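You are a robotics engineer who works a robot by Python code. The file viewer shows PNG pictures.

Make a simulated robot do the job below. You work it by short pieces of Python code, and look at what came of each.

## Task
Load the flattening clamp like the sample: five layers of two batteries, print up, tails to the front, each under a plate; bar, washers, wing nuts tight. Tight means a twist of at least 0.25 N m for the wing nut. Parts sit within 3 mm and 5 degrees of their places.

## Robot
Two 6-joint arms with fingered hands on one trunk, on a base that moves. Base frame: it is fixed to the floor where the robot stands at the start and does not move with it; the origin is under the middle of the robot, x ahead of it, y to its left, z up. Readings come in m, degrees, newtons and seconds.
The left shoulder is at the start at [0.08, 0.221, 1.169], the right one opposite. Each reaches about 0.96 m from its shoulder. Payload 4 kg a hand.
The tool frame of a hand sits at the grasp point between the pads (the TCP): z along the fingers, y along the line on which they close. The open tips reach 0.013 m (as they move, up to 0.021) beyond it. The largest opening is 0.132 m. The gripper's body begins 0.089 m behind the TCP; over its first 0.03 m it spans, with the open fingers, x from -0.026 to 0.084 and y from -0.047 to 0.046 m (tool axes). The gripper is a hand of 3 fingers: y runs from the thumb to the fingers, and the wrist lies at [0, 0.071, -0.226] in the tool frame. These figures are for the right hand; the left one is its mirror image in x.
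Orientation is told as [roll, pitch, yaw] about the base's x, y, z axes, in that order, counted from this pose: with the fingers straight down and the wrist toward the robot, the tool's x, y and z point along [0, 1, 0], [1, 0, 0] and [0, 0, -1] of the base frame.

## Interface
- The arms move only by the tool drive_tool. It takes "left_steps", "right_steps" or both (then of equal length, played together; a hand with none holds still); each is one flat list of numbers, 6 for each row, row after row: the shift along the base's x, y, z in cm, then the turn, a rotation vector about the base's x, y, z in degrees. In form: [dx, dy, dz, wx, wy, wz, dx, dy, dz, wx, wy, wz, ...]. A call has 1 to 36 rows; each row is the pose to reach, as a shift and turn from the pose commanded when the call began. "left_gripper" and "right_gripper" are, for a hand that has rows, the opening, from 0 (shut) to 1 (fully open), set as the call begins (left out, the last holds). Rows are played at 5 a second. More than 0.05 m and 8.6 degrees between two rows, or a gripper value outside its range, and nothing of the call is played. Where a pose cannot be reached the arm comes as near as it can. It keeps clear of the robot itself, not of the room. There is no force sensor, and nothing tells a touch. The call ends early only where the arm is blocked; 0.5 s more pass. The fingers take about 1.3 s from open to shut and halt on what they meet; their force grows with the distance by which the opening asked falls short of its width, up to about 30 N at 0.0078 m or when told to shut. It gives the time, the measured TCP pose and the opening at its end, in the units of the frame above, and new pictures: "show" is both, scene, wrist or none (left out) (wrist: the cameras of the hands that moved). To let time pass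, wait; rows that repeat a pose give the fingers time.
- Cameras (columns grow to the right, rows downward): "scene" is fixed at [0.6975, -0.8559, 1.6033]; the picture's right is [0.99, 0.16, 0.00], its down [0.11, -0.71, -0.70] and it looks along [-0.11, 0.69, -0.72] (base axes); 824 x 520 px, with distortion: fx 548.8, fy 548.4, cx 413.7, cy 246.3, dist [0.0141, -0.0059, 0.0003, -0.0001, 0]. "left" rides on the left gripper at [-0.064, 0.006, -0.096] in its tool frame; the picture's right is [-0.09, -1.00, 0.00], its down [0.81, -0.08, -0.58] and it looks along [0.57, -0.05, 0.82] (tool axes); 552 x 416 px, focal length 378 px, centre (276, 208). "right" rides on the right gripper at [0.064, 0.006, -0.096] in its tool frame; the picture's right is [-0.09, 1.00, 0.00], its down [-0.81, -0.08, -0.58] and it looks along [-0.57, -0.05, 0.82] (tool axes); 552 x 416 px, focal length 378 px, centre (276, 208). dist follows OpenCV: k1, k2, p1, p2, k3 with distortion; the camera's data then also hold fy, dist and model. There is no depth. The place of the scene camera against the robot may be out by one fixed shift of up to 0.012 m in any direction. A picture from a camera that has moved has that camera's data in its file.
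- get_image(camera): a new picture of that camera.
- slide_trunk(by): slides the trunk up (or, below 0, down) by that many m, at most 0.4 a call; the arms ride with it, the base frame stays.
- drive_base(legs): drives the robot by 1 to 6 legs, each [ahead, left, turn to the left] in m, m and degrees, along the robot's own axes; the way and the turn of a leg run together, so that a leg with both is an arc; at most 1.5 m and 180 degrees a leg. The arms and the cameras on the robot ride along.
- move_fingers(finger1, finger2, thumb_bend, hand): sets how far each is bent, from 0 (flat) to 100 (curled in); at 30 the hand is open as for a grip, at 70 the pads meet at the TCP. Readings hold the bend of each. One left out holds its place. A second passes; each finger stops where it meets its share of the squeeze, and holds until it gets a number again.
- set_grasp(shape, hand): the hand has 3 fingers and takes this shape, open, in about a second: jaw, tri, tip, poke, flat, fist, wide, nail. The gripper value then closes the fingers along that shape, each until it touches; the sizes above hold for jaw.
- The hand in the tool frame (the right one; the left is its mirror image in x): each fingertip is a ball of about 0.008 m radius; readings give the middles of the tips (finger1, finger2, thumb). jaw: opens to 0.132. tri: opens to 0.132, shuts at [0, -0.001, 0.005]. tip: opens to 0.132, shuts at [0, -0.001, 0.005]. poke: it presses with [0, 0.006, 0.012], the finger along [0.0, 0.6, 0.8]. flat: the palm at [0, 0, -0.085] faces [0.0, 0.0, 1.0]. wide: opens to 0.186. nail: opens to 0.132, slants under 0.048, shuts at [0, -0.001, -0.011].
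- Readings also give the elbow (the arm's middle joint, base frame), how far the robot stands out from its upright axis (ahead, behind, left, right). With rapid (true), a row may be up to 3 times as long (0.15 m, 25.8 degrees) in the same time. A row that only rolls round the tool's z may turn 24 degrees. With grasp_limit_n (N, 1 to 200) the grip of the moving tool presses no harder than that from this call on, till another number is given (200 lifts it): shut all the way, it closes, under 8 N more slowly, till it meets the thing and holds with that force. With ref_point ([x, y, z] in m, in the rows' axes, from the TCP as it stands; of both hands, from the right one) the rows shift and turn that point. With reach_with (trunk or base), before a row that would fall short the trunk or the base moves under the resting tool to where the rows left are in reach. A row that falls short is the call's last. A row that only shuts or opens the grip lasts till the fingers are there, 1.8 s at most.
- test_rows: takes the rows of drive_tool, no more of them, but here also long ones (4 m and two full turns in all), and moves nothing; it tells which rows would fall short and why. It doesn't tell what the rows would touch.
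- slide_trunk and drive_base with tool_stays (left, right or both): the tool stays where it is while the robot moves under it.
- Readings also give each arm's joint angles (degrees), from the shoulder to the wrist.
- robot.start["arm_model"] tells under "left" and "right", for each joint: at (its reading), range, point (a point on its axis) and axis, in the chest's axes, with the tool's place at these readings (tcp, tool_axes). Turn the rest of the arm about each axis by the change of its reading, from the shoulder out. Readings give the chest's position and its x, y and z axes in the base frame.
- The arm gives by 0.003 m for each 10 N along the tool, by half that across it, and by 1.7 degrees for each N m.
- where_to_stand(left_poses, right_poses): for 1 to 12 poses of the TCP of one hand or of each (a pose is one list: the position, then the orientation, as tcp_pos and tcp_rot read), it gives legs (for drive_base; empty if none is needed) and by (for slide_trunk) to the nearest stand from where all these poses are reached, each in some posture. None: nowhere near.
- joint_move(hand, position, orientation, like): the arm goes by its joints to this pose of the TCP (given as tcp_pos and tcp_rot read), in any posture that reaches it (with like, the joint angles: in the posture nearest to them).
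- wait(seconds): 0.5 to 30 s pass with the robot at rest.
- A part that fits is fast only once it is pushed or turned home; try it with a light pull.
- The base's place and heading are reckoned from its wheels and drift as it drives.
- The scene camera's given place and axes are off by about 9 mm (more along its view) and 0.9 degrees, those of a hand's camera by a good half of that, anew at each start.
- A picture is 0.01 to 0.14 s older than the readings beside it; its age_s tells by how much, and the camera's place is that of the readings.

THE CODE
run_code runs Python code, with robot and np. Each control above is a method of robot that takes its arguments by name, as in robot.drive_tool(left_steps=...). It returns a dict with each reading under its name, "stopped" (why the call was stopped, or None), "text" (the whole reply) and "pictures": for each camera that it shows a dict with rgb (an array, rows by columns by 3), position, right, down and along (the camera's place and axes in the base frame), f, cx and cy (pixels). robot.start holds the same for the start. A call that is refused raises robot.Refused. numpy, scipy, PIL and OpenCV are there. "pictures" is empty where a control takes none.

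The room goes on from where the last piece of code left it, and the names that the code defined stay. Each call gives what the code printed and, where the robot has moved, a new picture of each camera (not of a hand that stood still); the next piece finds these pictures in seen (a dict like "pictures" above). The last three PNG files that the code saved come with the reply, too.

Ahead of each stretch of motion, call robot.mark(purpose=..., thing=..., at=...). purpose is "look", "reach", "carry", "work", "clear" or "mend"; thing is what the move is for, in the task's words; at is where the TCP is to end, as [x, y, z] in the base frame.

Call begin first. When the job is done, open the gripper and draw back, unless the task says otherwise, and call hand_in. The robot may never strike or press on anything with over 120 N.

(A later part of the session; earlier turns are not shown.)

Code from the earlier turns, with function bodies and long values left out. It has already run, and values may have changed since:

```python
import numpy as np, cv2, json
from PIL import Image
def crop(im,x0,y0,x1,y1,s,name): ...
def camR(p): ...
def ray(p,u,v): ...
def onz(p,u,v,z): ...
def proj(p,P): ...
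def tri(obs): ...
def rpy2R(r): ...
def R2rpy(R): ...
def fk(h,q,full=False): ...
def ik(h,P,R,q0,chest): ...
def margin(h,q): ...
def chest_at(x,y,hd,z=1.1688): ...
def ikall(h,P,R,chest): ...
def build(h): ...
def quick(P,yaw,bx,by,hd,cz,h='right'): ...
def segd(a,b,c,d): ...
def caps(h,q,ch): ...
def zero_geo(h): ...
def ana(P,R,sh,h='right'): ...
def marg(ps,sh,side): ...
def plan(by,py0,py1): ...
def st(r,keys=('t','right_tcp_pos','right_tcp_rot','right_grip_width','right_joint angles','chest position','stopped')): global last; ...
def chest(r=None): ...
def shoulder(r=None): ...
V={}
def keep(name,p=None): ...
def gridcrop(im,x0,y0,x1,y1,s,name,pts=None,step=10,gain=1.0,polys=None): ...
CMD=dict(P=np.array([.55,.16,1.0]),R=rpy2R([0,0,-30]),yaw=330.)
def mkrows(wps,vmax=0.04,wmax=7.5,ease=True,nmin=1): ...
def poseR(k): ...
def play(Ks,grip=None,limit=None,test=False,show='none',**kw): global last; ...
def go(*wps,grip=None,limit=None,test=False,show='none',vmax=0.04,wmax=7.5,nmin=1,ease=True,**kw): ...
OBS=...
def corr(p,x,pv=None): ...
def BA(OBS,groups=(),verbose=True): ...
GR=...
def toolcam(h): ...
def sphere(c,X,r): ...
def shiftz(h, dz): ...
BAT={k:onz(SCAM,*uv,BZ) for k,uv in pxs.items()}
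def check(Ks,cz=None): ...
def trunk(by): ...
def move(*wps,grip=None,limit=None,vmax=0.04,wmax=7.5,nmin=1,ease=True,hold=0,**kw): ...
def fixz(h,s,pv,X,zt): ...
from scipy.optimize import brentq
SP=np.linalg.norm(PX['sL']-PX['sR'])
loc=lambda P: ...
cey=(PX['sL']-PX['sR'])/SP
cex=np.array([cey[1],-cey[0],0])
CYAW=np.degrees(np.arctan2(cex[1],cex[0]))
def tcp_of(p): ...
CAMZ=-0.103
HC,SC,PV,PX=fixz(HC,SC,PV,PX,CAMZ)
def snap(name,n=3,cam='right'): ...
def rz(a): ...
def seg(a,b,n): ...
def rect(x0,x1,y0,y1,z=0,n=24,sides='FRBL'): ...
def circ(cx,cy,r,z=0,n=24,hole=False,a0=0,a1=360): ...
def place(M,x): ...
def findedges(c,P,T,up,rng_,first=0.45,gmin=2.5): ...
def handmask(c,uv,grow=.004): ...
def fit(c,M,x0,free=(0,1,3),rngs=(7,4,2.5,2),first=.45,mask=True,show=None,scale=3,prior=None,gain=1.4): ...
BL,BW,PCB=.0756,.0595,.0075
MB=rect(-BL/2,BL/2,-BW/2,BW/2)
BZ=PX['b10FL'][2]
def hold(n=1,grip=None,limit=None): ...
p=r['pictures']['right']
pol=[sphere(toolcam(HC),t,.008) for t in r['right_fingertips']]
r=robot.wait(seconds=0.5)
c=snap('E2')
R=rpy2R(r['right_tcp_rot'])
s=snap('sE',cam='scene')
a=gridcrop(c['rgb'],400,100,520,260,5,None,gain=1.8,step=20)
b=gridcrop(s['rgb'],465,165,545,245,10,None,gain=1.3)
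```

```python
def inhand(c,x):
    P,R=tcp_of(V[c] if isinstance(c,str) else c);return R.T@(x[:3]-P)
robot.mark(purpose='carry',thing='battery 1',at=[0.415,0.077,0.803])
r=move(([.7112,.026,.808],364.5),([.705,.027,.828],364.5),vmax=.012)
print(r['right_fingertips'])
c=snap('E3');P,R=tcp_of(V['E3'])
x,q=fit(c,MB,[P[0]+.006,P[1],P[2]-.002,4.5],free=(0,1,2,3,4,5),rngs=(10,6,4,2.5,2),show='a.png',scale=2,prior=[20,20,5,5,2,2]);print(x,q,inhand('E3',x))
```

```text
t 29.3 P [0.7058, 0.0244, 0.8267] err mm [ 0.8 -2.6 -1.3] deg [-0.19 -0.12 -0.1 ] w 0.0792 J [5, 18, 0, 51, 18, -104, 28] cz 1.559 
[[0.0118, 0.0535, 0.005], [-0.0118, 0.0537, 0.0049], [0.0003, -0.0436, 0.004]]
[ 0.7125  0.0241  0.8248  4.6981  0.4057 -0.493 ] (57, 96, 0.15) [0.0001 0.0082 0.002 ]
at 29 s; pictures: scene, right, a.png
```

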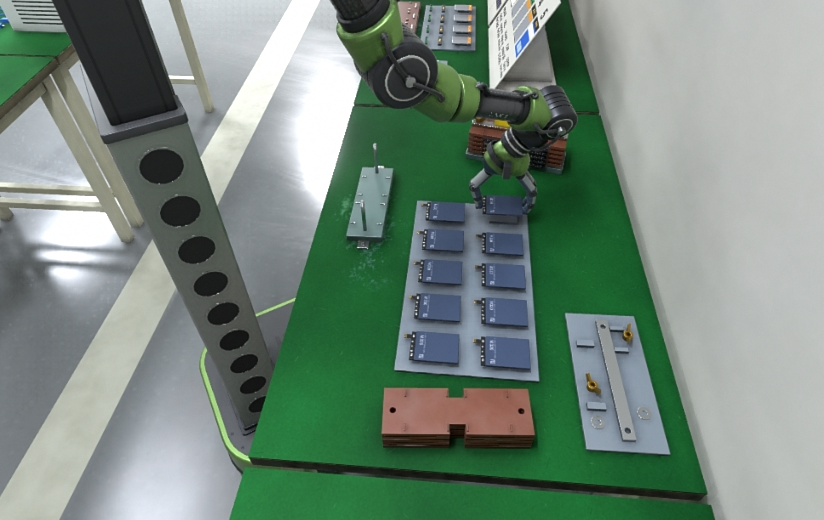

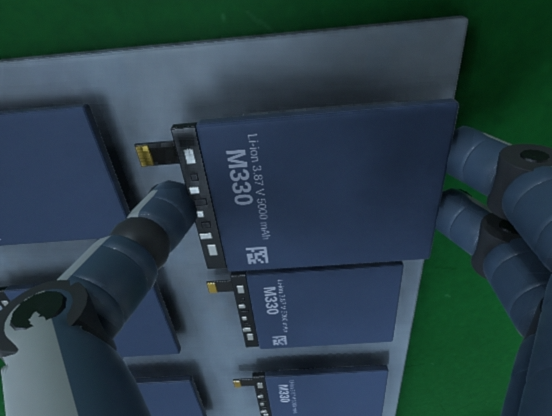

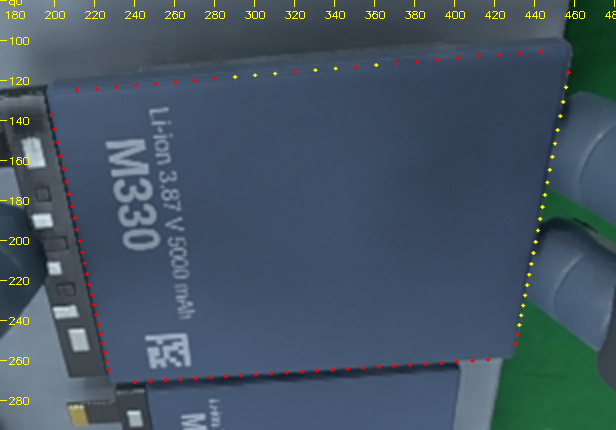

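```python
CO=(PX['sL']+PX['sR'])/2;STOP=CO[2];CZ=np.mean([PX[n][2] for n in('cFL','cBL','cBR','cFR')]);CO=np.r_[CO[:2],CZ];print(CO,STOP)
def cl(x,y,z=0): return CO+cex*x+cey*y+np.array([0,0,z])
def ribs(z):
    return [np.array([cl(sx*.028+a,y+b,z) for a,b in((-.005,-.001),(.005,-.001),(.005,.001),(-.005,.001))]) for sx in(-1,1) for y in(-.0795,-.01475,.01475,.0795)]
def clampview(c,z=0,name='a.png',box=(0,0,552,416),s=2,extra=()):
    pol=[proj(c,r_) for r_ in ribs(z+.0026)]+[proj(c,[cl(a,b,z) for a,b in((-.037,-.1178),(.037,-.1178),(.037,.1178),(-.037,.1178))])] if z==0 else [proj(c,r_) for r_ in ribs(z+.0026)]
    for y in(-SP/2,):
        t=np.linspace(0,2*np.pi,20);pol.append(proj(c,[cl(.004*np.cos(a),y+.004*np.sin(a),z) for a in t]));pol.append(proj(c,[cl(.003*np.cos(a),y+.003*np.sin(a),STOP-CZ) for a in t]))
    gridcrop(c['rgb'],*box,s,name,polys=[np.clip(p,-2000,2000) for p in pol+list(extra)],gain=1.4,step=20)
T=cl(-.0082,.0471,.021)
r=move(([.55,.06,.84],365),(T+[.03,0,.008],365.2),(T,365.2))
c=snap('F');P,R=tcp_of(V['F']);print(P-T,R2rpy(R))
x,q=fit(c,MB,[*(P+R@[0,.0082,.002]),5.2],free=(0,1,2,3,4,5),rngs=(6,4,2.5,2),prior=[20,20,5,5,2,2]);print(x,q,inhand('F',x))
clampview(c)
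```

```text
[0.4195 0.0299 0.7946] 0.8763339738728295
t 31.8 P [0.4084, 0.0745, 0.8151] err mm [ 1.4 -1.5 -0.5] deg [-0.02  0.2  -0.1 ] w 0.0792 J [-35, -6, 0, 78, 37, -89, 63] cz 1.5598 
[-0.0001 -0.0012  0.0003] [-0.0843  0.0796  5.058 ]
[0.4158 0.0762 0.8159 4.053  4.2502 1.2516] (61, 96, 0.13) [ 0.0006  0.0089 -0.    ]
at 32 s; pictures: scene, right, a.png
```

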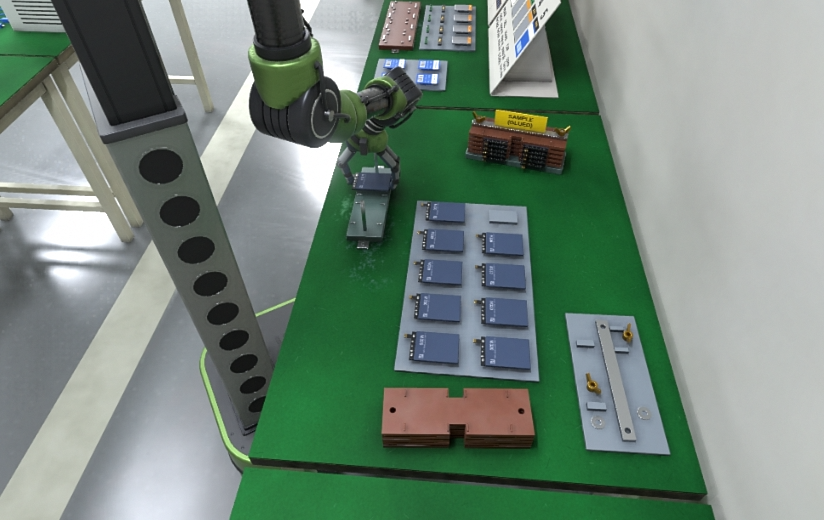

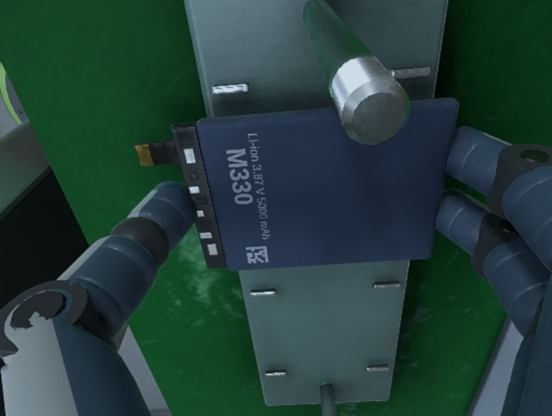

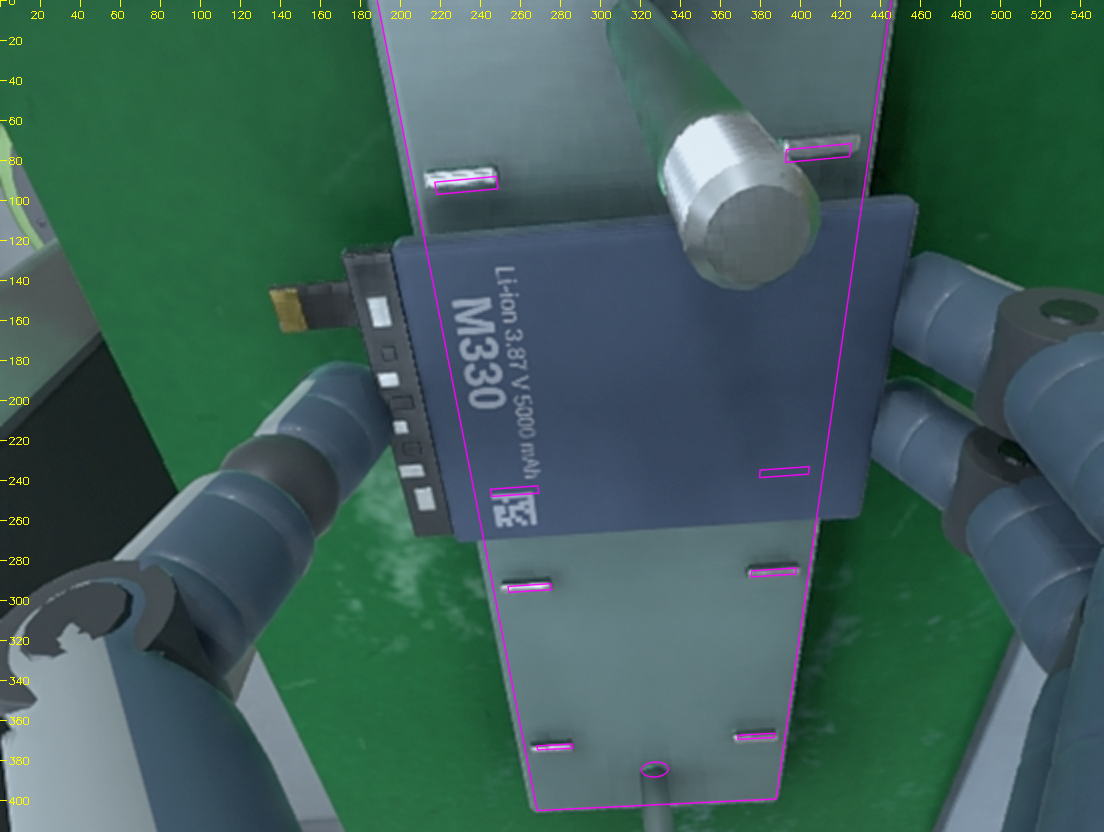

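```python
a=gridcrop(c['rgb'],200,50,450,155,4.5,None,gain=1.2)
b=gridcrop(c['rgb'],200,270,450,416,4.5,None,gain=1.2)
Image.fromarray(np.vstack([a,b])).save('a.png')
for n in 'ABC':
    cc=corr(V[n],HC,PV[n]);print(n,[ (round(w*1000,1),fit(cc,rect(-w,w,-.1178,.1178,n=40,sides='FB'),[*CO,CYAW],free=(0,3),rngs=(3,2,2))[1]) for w in (.0365,.037,.0375,.038)])
for w in (.037,.0375,.038):
    M=np.vstack([seg((-w,.115,0),(-w,.07,0),20),seg((-w,-.01,0),(-w,-.115,0),30),seg((w,-.115,0),(w,-.01,0),30),seg((w,.07,0),(w,.115,0),20)])
    print(w,fit(c,M,[*CO,CYAW],free=(0,2,3),rngs=(4,3,2),mask=False))
```

```text
A [(36.5, (40, 80, 0.47)), (37.0, (70, 80, 0.56)), (37.5, (79, 80, 0.15)), (38.0, (79, 80, 0.27))]
B [(36.5, (40, 80, 1.0)), (37.0, (74, 80, 0.41)), (37.5, (80, 80, 0.12)), (38.0, (80, 80, 0.36))]
C [(36.5, (42, 80, 0.53)), (37.0, (62, 80, 0.33)), (37.5, (79, 80, 0.31)), (38.0, (80, 80, 0.14))]
0.037 (array([0.4197, 0.0299, 0.7961, 5.1817, 0.    , 0.    ]), (59, 100, 0.05))
0.0375 (array([0.4188, 0.0299, 0.797 , 5.1324, 0.    , 0.    ]), (89, 100, 0.14))
0.038 (array([0.4189, 0.0299, 0.7954, 5.1365, 0.    , 0.    ]), (89, 100, 0.15))
at 32 s; pictures: a.png
```

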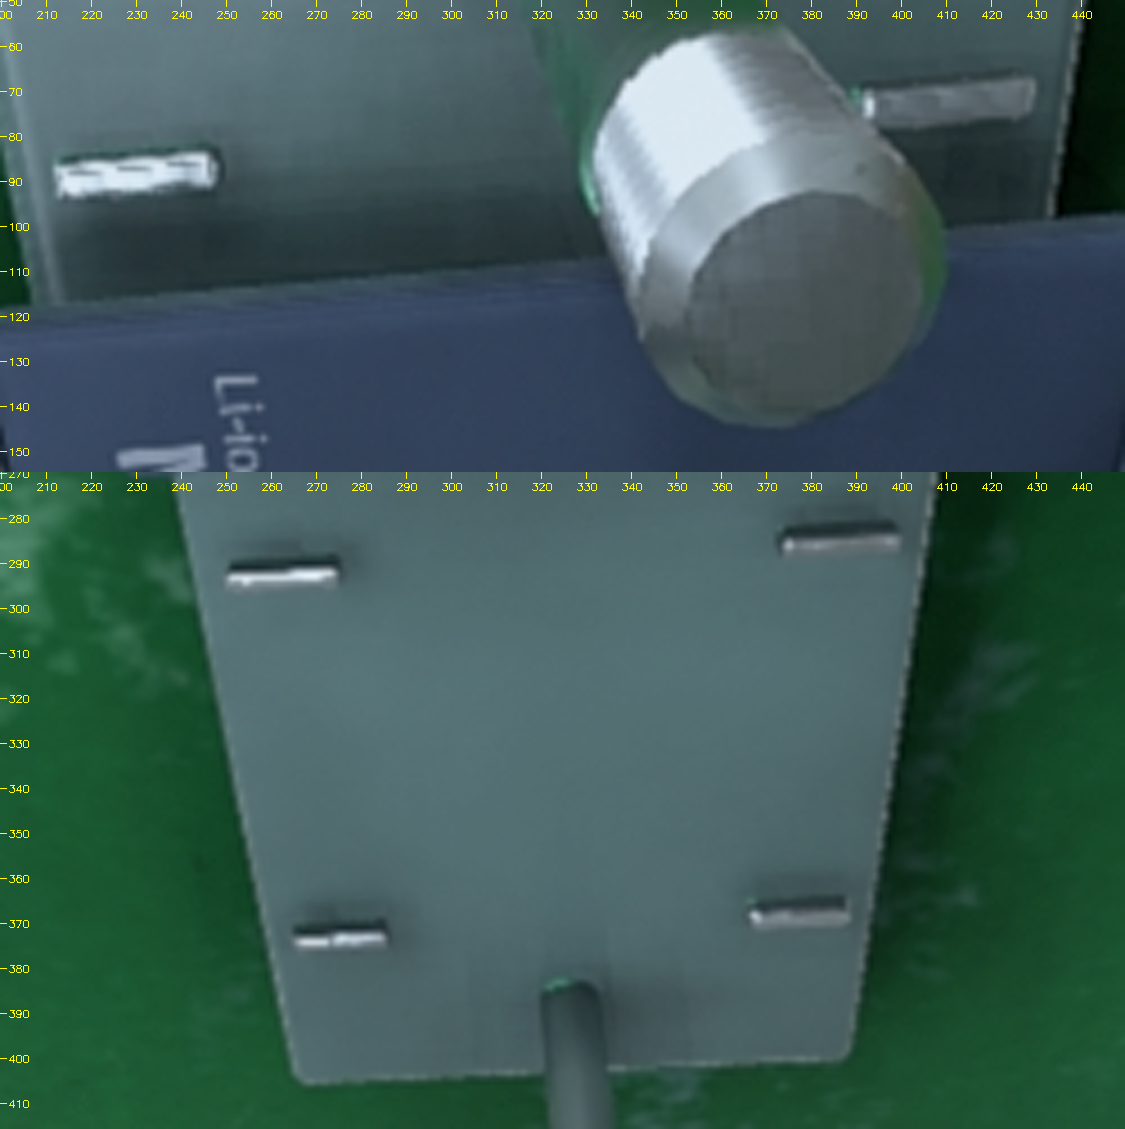

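```python
OBS['r5']=dict(B=(230.3,262.5),C=(355.8,397),F=(230.3,89.6));GR[2].append('r5')
for n,uv in dict(r1=(410.3,72.8),r7=(262.5,293.3),r3=(386.5,285.7),r8=(275.3,373.7),r4=(377.5,368.5),sL=(379,117)).items(): OBS[n]['F']=uv
HC,SC,PV,PX=fixz(*BA(OBS,GR,False),CAMZ);SCAM=corr(V['S'],SC);print(toolcam(HC)['position'])
def setclamp():
    global CO,STOP,CZ,cex,cey,CYAW,SP
    SP=np.linalg.norm(PX['sL']-PX['sR']);CO=(PX['sL']+PX['sR'])/2;STOP=CO[2];CZ=np.mean([PX[n][2] for n in('cFL','cBL','cBR','cFR')]);CO=np.r_[CO[:2],CZ]
    cey=(PX['sL']-PX['sR']);cey[2]=0;cey/=np.linalg.norm(cey);cex=np.array([cey[1],-cey[0],0]);CYAW=np.degrees(np.arctan2(cex[1],cex[0]));print(CO,STOP,CYAW,SP)
setclamp()
def tocl(P): return np.array([(P[:3]-CO)@cex,(P[:3]-CO)@cey,P[2]-CZ])*1000
for n in ('r1','r2','r3','r4','r5','r6','r7','r8'): print(n,tocl(PX[n]).round(1))
BZ=PX['b10FL'][2];print(BZ,PX['tFL'])
c=corr(V['F'],HC,PV['F']);P,R=tcp_of(V['F'])
x,q=fit(c,MB,[*(P+R@[0,.0082,.002]),5.2],free=(0,1,2,3),rngs=(6,4,2.5,2),show='a.png',scale=2);print(x,q,tocl(x))
```

```text
rms 0.6983483806221993 hand [-9.2498 -4.5906 -3.6574] [ 0.43    0.2315 -0.0868] sd [0.546  2.7015 3.779 ] [0.0977 0.1056 0.105 ]
scene [-17.0208  15.0812  -8.2243] [ 0.0223 -1.0293 -0.0123]
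[[ 0.07  0.36  0.25 -0.   -0.01 -0.09]
 [ 0.18  0.26 -0.04  0.01 -0.02  0.02]
 [-0.23 -0.33  0.44 -0.03  0.14  0.06]
 [-0.16  0.08 -0.27  0.04  0.02 -0.  ]
 [ 0.14 -0.38 -0.37  0.05  0.01  0.01]]
[ 0.0707 -0.0027 -0.103 ]
[0.419  0.0308 0.7948] 0.8763137319616062 5.118252531839561 0.19624550713385142
r1 [28.3 79.4  2.9]
r2 [28.  14.7  2.9]
r3 [ 27.8 -14.8   2.9]
r4 [ 27.7 -79.8   2.8]
r5 [-28.4  79.3   2.8]
r6 [-28.   14.9   2.9]
r7 [-28.5 -14.7   2.8]
r8 [-28.7 -79.7   2.8]
0.7976142651376308 [0.5193 0.056  0.7853]
[0.4148 0.0754 0.8127 4.9226 0.     0.    ] (62, 96, 0.14) [-0.1617 44.8347 17.9578]
at 32 s; pictures: a.png
```

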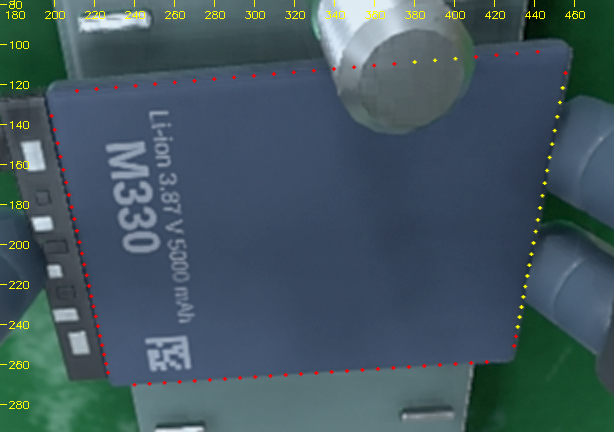

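```python
T=CMD['P']+cey*.0024+cex*.0003
r=move((T+[0,0,-.005],365.3),(T+[0,0,-.0115],365.3),vmax=.005)
c=snap('F1');P,R=tcp_of(V['F1'])
x,q=fit(c,MB,[*(P+R@[0,.0082,.002]),5.2],free=(0,1,2,3),rngs=(6,4,2.5,2));print(x,q,tocl(x),inhand('F1',x))
clampview(c,box=(120,40,480,320),s=3)
```

```text
t 33.0 P [0.4069, 0.0758, 0.804] err mm [-0.2 -2.6 -0.1] deg [-0.01  0.1  -0.2 ] w 0.0785 J [-36, -5, 0, 75, 37, -87, 62] cz 1.5598 
[0.4149 0.0764 0.8036 5.0023 0.     0.    ] (66, 96, 0.16) [-0.0713 45.804   8.8062] [0.0007 0.0082 0.0021]
at 33 s; pictures: scene, right, a.png
```

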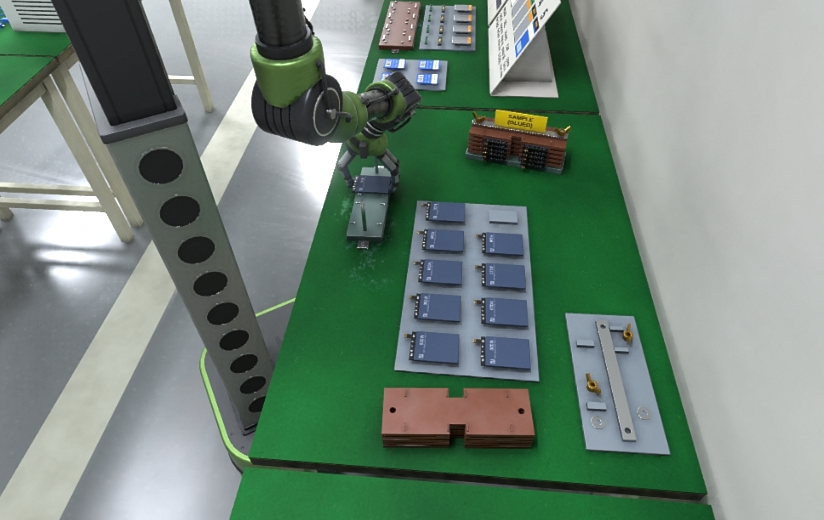

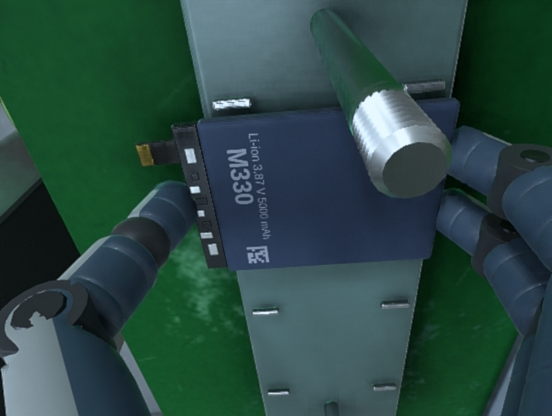

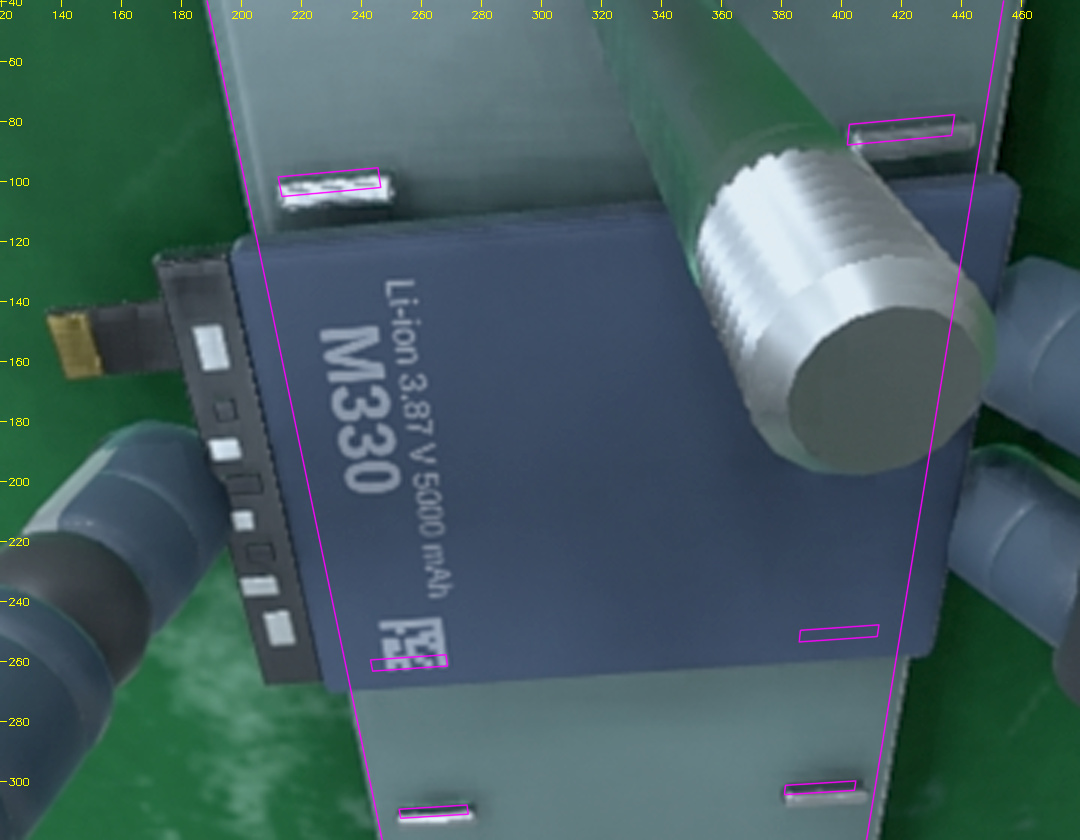

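```python
robot.mark(purpose='clear',thing='battery 1',at=[0.41,0.078,0.83])
r=hold(1,grip=0.73);print(r['right_fingertips'])
r=move((CMD['P']+[0,0,.028],365.3),vmax=.02)
c=snap('F2')
x,q=fit(c,MB,[*cl(0,.0471,.007),CYAW],free=(0,1,2,3),rngs=(8,4,2.5,2));print(x,q,tocl(x))
clampview(c,box=(120,0,480,400),s=2.5)
```

```text
t 34.2 P [0.4061, 0.0762, 0.8028] err mm [-1.  -2.2 -1.3] deg [-0.02  0.2  -0.2 ] w 0.0965 J [-35, -5, 0, 75, 37, -87, 62] cz 1.5598 
[[0.0117, 0.0568, 0.0048], [-0.0119, 0.0571, 0.0046], [0.0005, -0.0571, 0.0042]]
t 35.5 P [0.4061, 0.0763, 0.8313] err mm [-1.  -2.1 -0.8] deg [-0.02  0.2  -0.2 ] w 0.0962 J [-36, -7, 0, 82, 37, -91, 65] cz 1.5597 
[0.4159 0.0773 0.7996 5.1502 0.     0.    ] (87, 96, 0.18) [ 1.0657 46.5988  4.7993]
at 36 s; pictures: scene, right, a.png
```

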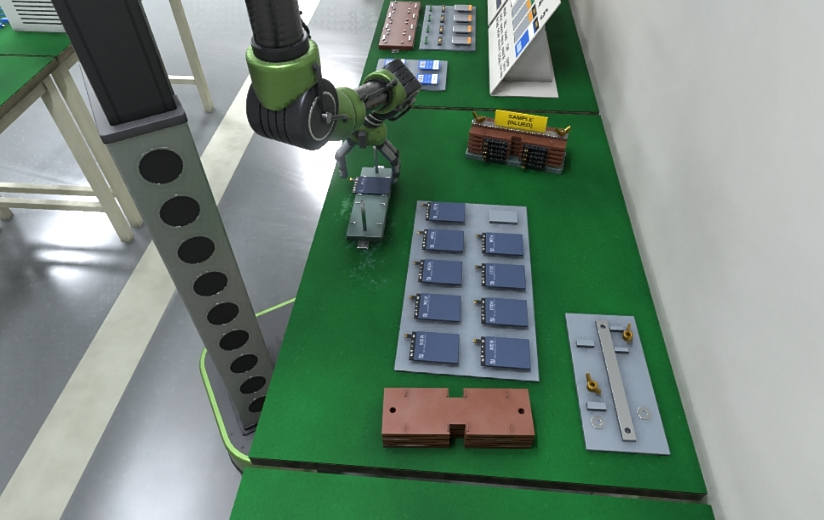

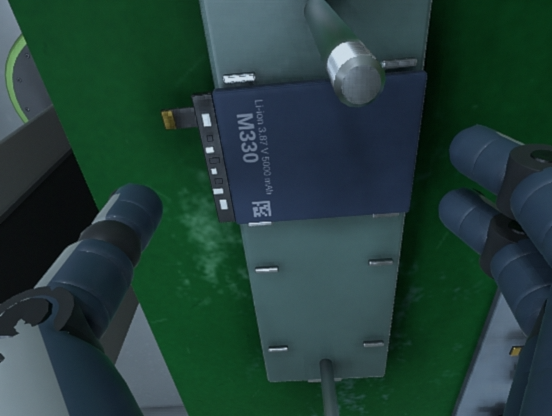

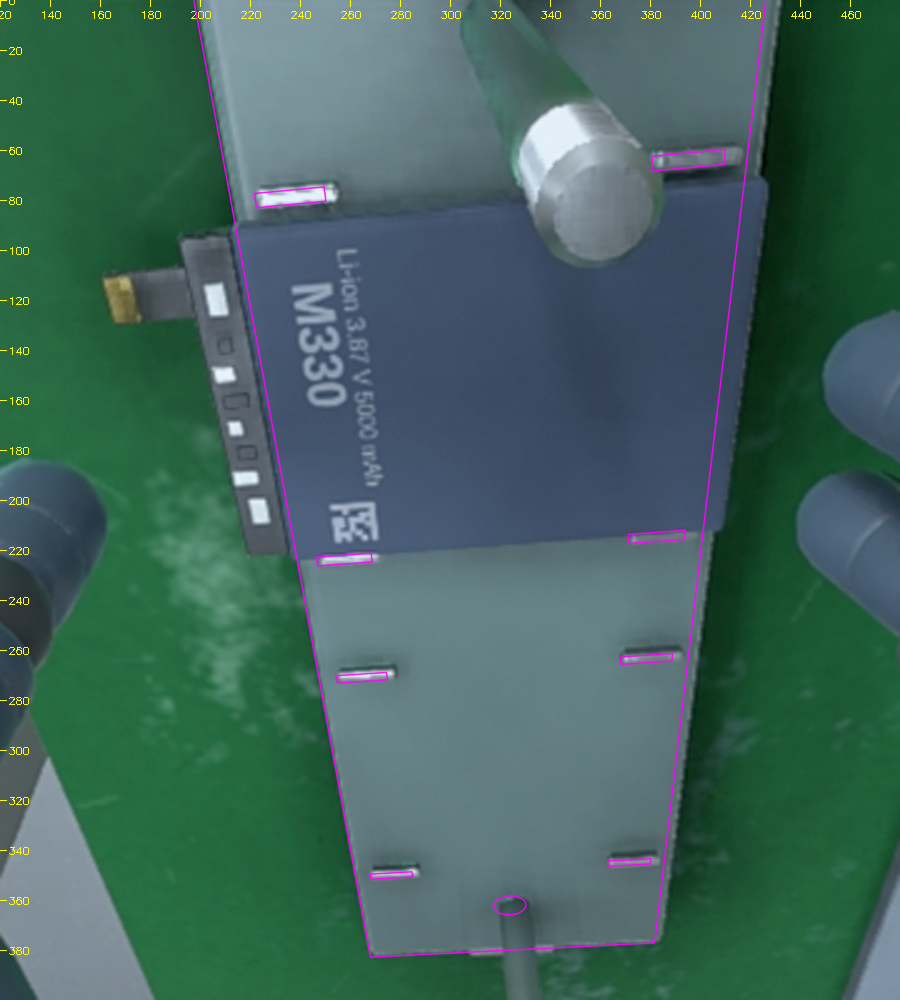

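```python
for k in BAT:
    if k==(0,1): continue
    x,q=fit(SCAM,MB,[*BAT[k][:2],BZ,4.4],rngs=(2.5,2,1.5),mask=False);BAT[k]=x
for k in [(0,0),(1,0),(1,1),(2,0),(2,1)]:
    o=[]
    for n in ('A','B','C','D'):
        x,q=fit(corr(V[n],HC,PV[n]),MB,[*BAT[k][:2],BZ,4.4],rngs=(4,2.5,2),prior=[10,10,5])
        if q[0]>50:o.append((n,np.round((x[:2]-BAT[k][:2])*1000,1),round(x[3],1)))
    print(k,BAT[k][:4],o)
def e_x(yaw): return rz(yaw)[:,0]
def pick_bat(k,off=(0,0),z=.801):
    x=BAT[k];G=np.r_[x[:2]+off,z]-e_x(4.4)*.0034+[0,.001,0]
    robot.mark(purpose='reach',thing='next battery',at=[float(v) for v in G])
    P0=CMD['P'];d=G-P0;d[2]=0;u=d/np.linalg.norm(d)
    zt=max(P0[2],.832)
    w=[(np.r_[(P0+u*.085)[:2],zt],364.8),(np.r_[(G-u*.012)[:2],.826],364.4),(G+[0,0,.012],364.4),(G,364.4)]
    r=move(*w,grip=0.73)
    return G
G=pick_bat((0,0),off=(-.0007,-.0005))
c=snap('G0');x,q=fit(c,MB,[*BAT[(0,0)][:2],BZ,4.4],free=(0,1,2,3),rngs=(8,4,2.5,2));print(x,q,inhand('G0',x))
```

```text
(0, 0) [0.5935 0.0173 0.7976 4.5678] [('A', array([-1.8, -1.5]), np.float64(4.3)), ('B', array([-1.7, -1.6]), np.float64(4.3)), ('C', array([-2.1, -1.7]), np.float64(4.2))]
(1, 0) [ 0.6001 -0.071   0.7976  3.8338] [('A', array([-1., -1.]), np.float64(4.2)), ('B', array([-1.7, -1.1]), np.float64(4.5))]
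numpy/_core/fromnumeric.py:3860: RuntimeWarning: Mean of empty slice.
  return _methods._mean(a, axis=axis, dtype=dtype,
numpy/_core/_methods.py:144: RuntimeWarning: invalid value encountered in scalar divide
  ret = ret.dtype.type(ret / rcount)
(1, 1) [ 0.7218 -0.0622  0.7976  4.2096] [('D', array([-0.8, -0.7]), np.float64(4.2))]
(2, 0) [ 0.6066 -0.159   0.7976  4.267 ] [('A', array([-1.1, -1. ]), np.float64(4.2))]
(2, 1) [ 0.7286 -0.1498  0.7976  4.4069] [('D', array([-1.2, -1. ]), np.float64(4.4))]
t 37.7 P [0.5886, 0.0153, 0.8001] err mm [-0.8 -2.2 -0.9] deg [ 0.01 -0.1   0.1 ] w 0.0962 J [-3, 2, 0, 66, 24, -101, 36] cz 1.5598 
[0.5915 0.0153 0.7972 4.3796 0.     0.    ] (73, 96, 0.1) [0.0001 0.0035 0.0035]
at 38 s; pictures: scene, right
```

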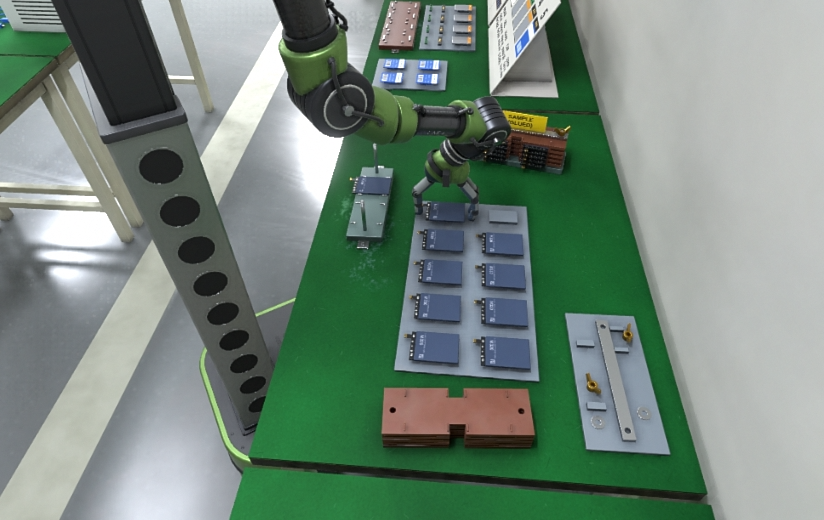

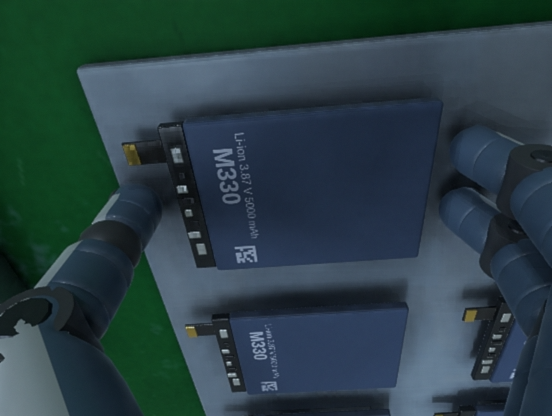

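```python
import warnings;warnings.filterwarnings('ignore')
r=hold(3,grip=0,limit=8);print(r['right_fingertips'])
c=snap('G1');x,q=fit(c,MB,[*BAT[(0,0)][:2],BZ,4.4],free=(0,1,2,3),rngs=(10,6,4,2.5,2));print(x,q,inhand('G1',x))
```

```text
t 39.3 P [0.5887, 0.0155, 0.8] err mm [-0.7 -2.  -1. ] deg [ 0.01 -0.1   0.1 ] w 0.0788 J [-3, 2, 0, 66, 24, -101, 36] cz 1.5592 
[[0.0117, 0.0481, 0.0051], [-0.0122, 0.0485, 0.0048], [-0.0001, -0.0474, 0.0037]]
[0.5918 0.0161 0.798  4.3949 0.     0.    ] (59, 96, 0.18) [0.0007 0.0037 0.0027]
at 39 s; pictures: scene, right
```

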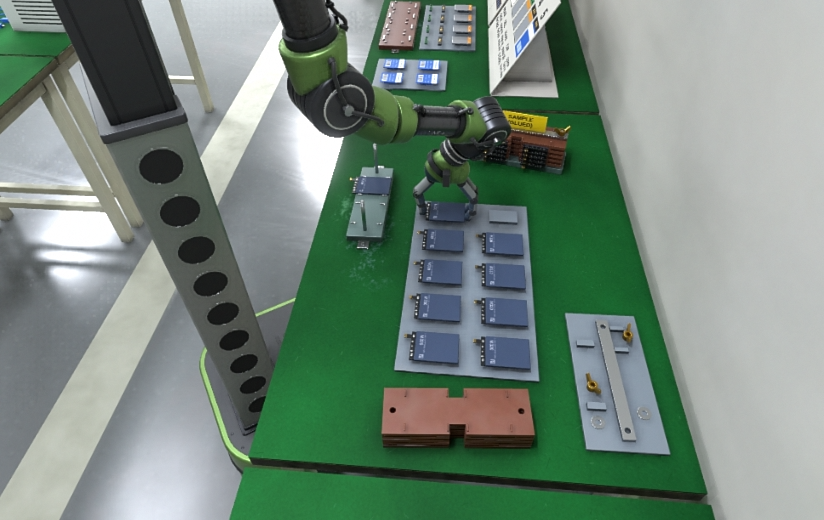

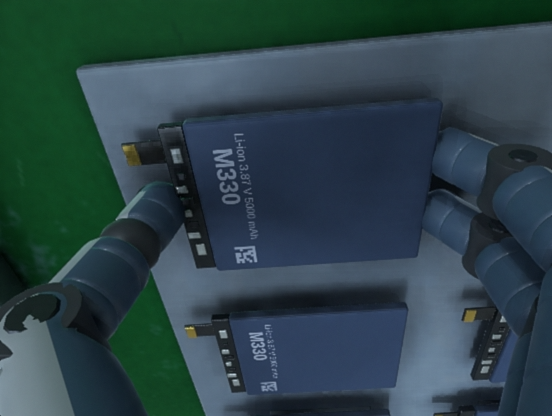

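```python
BIAS=np.array([-.0004,-.002,-.0003])   # reached minus commanded, near the clamp
def held_bat(name,guess=(0,.0037,.003)):
    c=corr(V[name],HC);P,R=tcp_of(V[name])
    x,q=fit(c,MB,[*(P+R@guess),R2rpy(R)[2]],free=(0,1,2,3),rngs=(10,6,4,2.5,2),mask=False);return x,q,inhand(name,x)
def carry_bat(side,zl,ih):
    T=cl(0,side*.0471,zl+.0055+.009)-rpy2R([0,0,CYAW])@ih-BIAS
    robot.mark(purpose='carry',thing='battery',at=[float(v) for v in T-[0,0,.009]])
    P0=CMD['P'].copy();zt=T[2]+.012
    a=T+cex*.10;a[2]=max(zt,.832);b=T+cex*.025;b[2]=T[2]+.008
    d=a-P0;d[2]=0;L=np.linalg.norm(d)
    w=[(P0+[0,0,.012],364.4),(P0+d/L*.02+[0,0,.027],364.5)]+([(a,365)] if L>.05 else [])+[(b,360+CYAW+.15),(T,360+CYAW+.15)]
    return move(*w)
x,q,ih=held_bat('G1');print(q,ih)
r=carry_bat(-1,0,ih)
c=snap('H');x,q,ih=held_bat('H');print(x,q,ih,tocl(x))
clampview(c,box=(120,0,480,400),s=2.5)
```

```text
(71, 96, 0.19) [-0.      0.0034  0.0034]
t 41.2 P [0.4211, -0.0172, 0.8122] err mm [ 0.9 -2.8 -0.8] deg [-0.18 -0.22 -0.27] w 0.0788 J [-26, -18, 0, 88, 34, -92, 55] cz 1.5588 
[ 0.423  -0.0157  0.8097  4.8367  0.      0.    ] (66, 96, 0.1) [0.002  0.0034 0.0037] [ -0.2037 -46.6361  14.9639]
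at 41 s; pictures: scene, right, a.png
```

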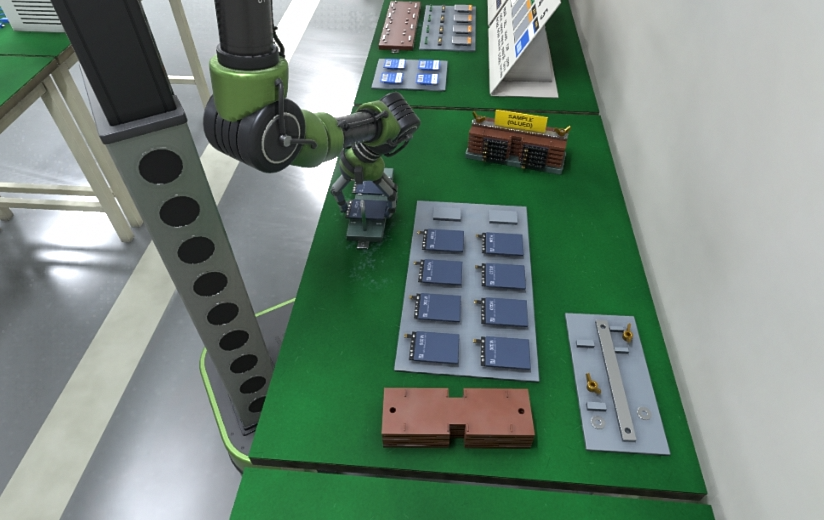

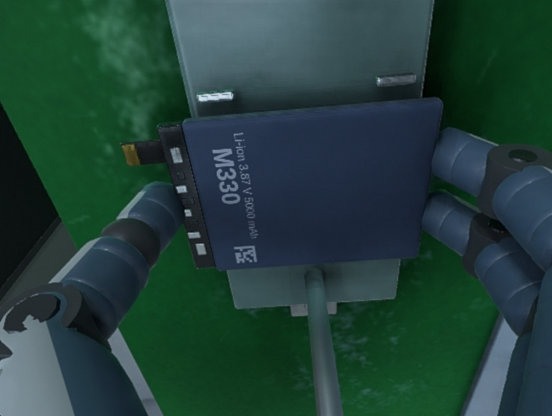

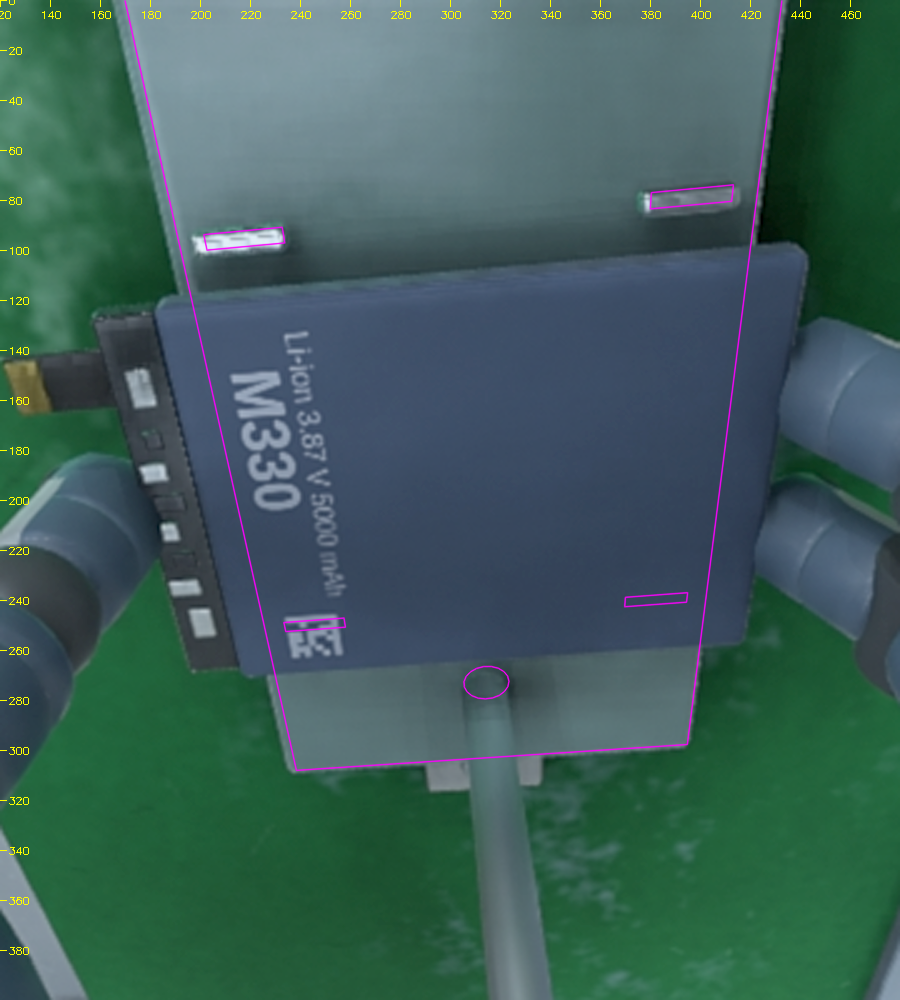

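```python
MB3=rect(-BL/2,BL/2,-BW/2,BW/2,sides='FRB',n=30)
def held_bat(name,guess=(0,.0037,.003),show=None):
    c=corr(V[name],HC);P,R=tcp_of(V[name])
    x,q=fit(c,MB3,[*(P+R@guess),R2rpy(R)[2]],free=(0,1,2,3),rngs=(10,6,4,2.5,2),mask=False,show=show);return x,q,inhand(name,x)
for n,g in [('E0',(0,.003,.003)),('E3',(0,.008,.002)),('F',(0,.008,.002)),('F1',(0,.008,.002)),('G0',(0,.0037,.003)),('G1',(0,.0037,.003)),('H',(0,.0037,.003))]:
    x,q,ih=held_bat(n,g,'a.png' if n=='H' else None);print(n,x[:4],q,ih*1000)
print(tocl(x))
```

```text
E0 [0.7143 0.024  0.7968 4.3148] (77, 90, 0.1) [-0.5996  2.5101  2.9717]
E3 [0.7121 0.0233 0.8238 4.4111] (81, 90, 0.18) [-0.6348  7.7572  2.9532]
F [0.4148 0.0762 0.8137 4.9154] (78, 90, 0.18) [0.6379 7.9409 2.1831]
F1 [0.4148 0.0764 0.8036 4.8547] (84, 90, 0.13) [0.7299 8.1886 2.0805]
G0 [0.5915 0.0152 0.7972 4.3829] (79, 90, 0.08) [0.038  3.4766 3.5275]
G1 [0.5916 0.0154 0.7973 4.3589] (79, 90, 0.11) [-0.0148  3.4279  3.393 ]
H [ 0.4231 -0.0177  0.8098  4.8431] (82, 90, 0.14) [-0.0001  3.3666  3.6736]
[ -0.2132 -48.6852  14.9724]
at 41 s; pictures: a.png
```

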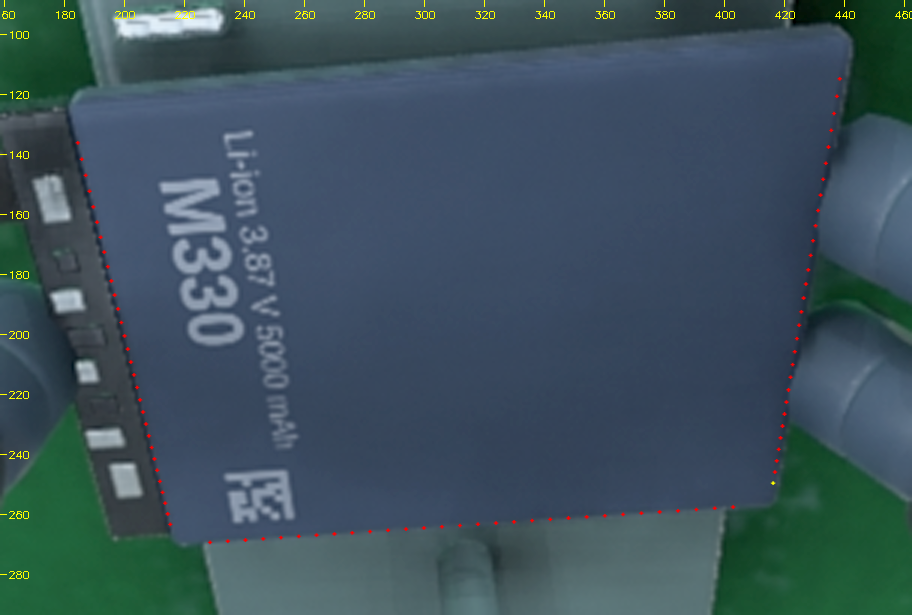

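```python
def lower_release(dx,dy,dz,dyaw=0,tag=None):
    T=CMD['P']+cex*dx+cey*dy;yw=CMD['yaw']+dyaw
    r=move((T+[0,0,-dz*.45],yw),(T+[0,0,-dz],yw),vmax=.005)
    if tag:
        c=snap(tag);x,q,ih=held_bat(tag);print('down',tocl(x),x[3],q,ih*1000)
    robot.mark(purpose='clear',thing='battery',at=[float(v) for v in CMD['P']+[0,0,.028]])
    r=hold(1,grip=0.71)
    r=move((CMD['P']+[0,0,.028],yw),vmax=.02)
lower_release(0,.0014,.0095,.2,'H1')
c=snap('H2')
x,q=fit(c,MB3,[*cl(0,-.0471,.0055),CYAW],free=(0,1,2,3),rngs=(8,4,2.5,2));print(x,q,tocl(x))
clampview(c,box=(120,0,480,400),s=2)
s=snap('s2',cam='scene')
gridcrop(s['rgb'],375,378,545,455,7,'b.png',gain=1.5);
```

```text
t 42.2 P [0.4184, -0.0153, 0.805] err mm [-1.7 -2.3  1.5] deg [-0.29 -0.13 -0.07] w 0.0788 J [-27, -17, 0, 86, 34, -91, 54] cz 1.5588 
down [ -0.9645 -46.9845   7.2019] 5.249486244923596 (77, 90, 0.13) [0.1825 3.4279 3.5211]
t 43.4 P [0.4204, -0.0147, 0.8041] err mm [ 0.3 -1.7  0.6] deg [-0.29 -0.13  0.03] w 0.0934 J [-27, -17, 0, 86, 34, -91, 54] cz 1.5588 
t 45.0 P [0.4196, -0.0164, 0.8308] err mm [-0.5 -3.4 -0.7] deg [-0.29 -0.13  0.03] w 0.0934 J [-27, -19, 0, 92, 34, -95, 56] cz 1.5588 
[ 0.4229 -0.0154  0.7991  4.9161  0.      0.    ] (89, 90, 0.15) [ -0.245  -46.3096   4.2704]
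at 45 s; pictures: scene, right, a.png, b.png
```

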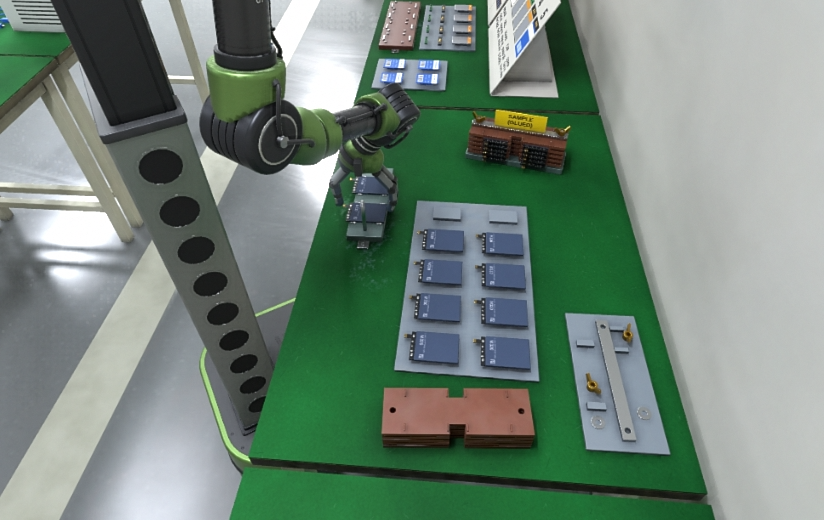

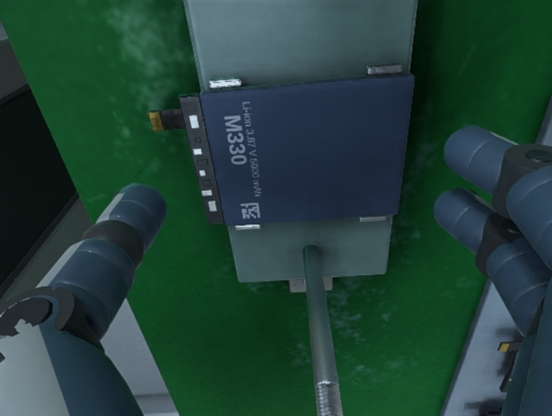

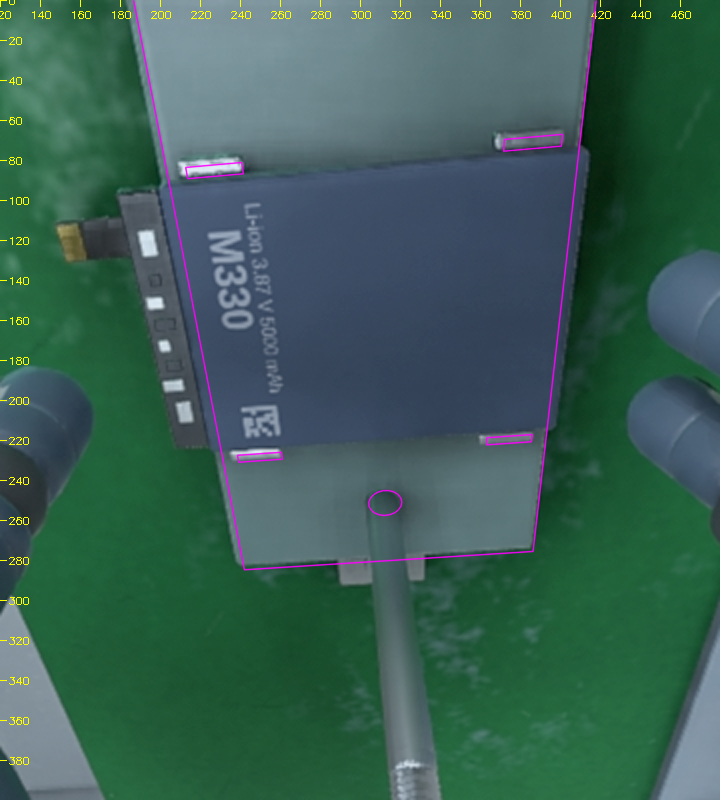

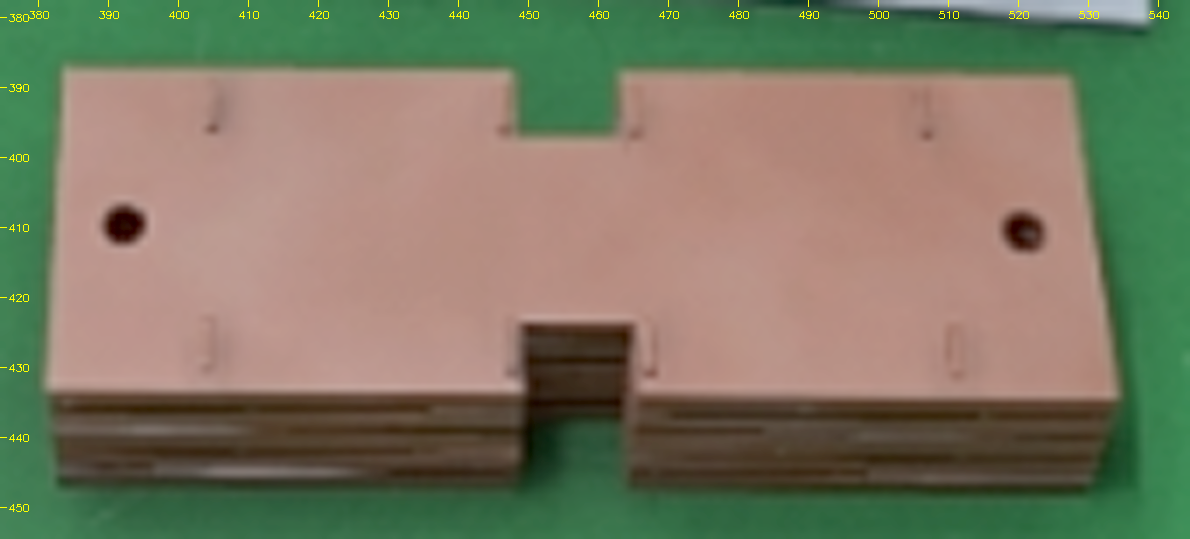

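```python
s=corr(V['s2'],SC)
zp=brentq(lambda z:np.linalg.norm(onz(s,392.2,409.6,z)-onz(s,520.8,410.6,z))-SP,.75,.9);h1,h2=onz(s,392.2,409.6,zp),onz(s,520.8,410.6,zp);print(zp,h1,h2)
o=(h1+h2)/2;ex=(h2-h1)/SP;ey=np.array([-ex[1],ex[0],0]);PYAW=np.degrees(np.arctan2(ex[1],ex[0]));print(o,PYAW)
for uv in [(383.5,387.1),(527.5,388.3),(534.3,434.4),(381,433.3),(447.8,387.5),(447.8,397),(463,397.2),(449,423.7),(465,423.8),(389.2,409.6),(395.2,409.6)]:
    P=onz(s,*uv,zp)-o;print(uv,round(P@ex*1000,1),round(P@ey*1000,1))
cor=onz(s,381,433.3,zp);print('bottom z',brentq(lambda z:proj(s,[cor[0],cor[1],z])[0,1]-447,.7,.85))
PO=o.copy()
CMD['P']=CMD['P']+[0,0,.024]
w=[(CMD['P']+[.06,0,0],362),([.58,-.2,.85],325),([PO[0],PO[1]-.0075,.855],270+PYAW)]
Ks=mkrows(w);print(check(Ks,1.583),[round(ana(k[:3],poseR(k),np.r_[shoulder()[:2],1.583])[3]) for k in Ks])
CMD['P']=CMD['P']-[0,0,.024]
```

```text
0.8279270106979245 [ 0.5718 -0.4802  0.8279] [ 0.7656 -0.4496  0.8279]
[ 0.6687 -0.4649  0.8279] 8.961281223785562
(383.5, 387.1) -113.5 38.3
(527.5, 388.3) 113.3 38.0
(534.3, 434.4) 113.3 -37.7
(381, 433.3) -113.1 -38.1
(447.8, 387.5) -11.9 38.4
(447.8, 397) -12.4 21.9
(463, 397.2) 11.2 21.7
(449, 423.7) -11.9 -22.2
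(465, 423.8) 12.1 -22.1
(389.2, 409.6) -102.7 -0.0
(395.2, 409.6) -93.5 0.0
bottom z 0.7814510644528314
True [97, 101, 102, 103, 104, 105, 107, 108, 109, 110, 110, 110, 109, 108, 106, 106]
at 45 s; pictures: none, as the robot has not moved
```

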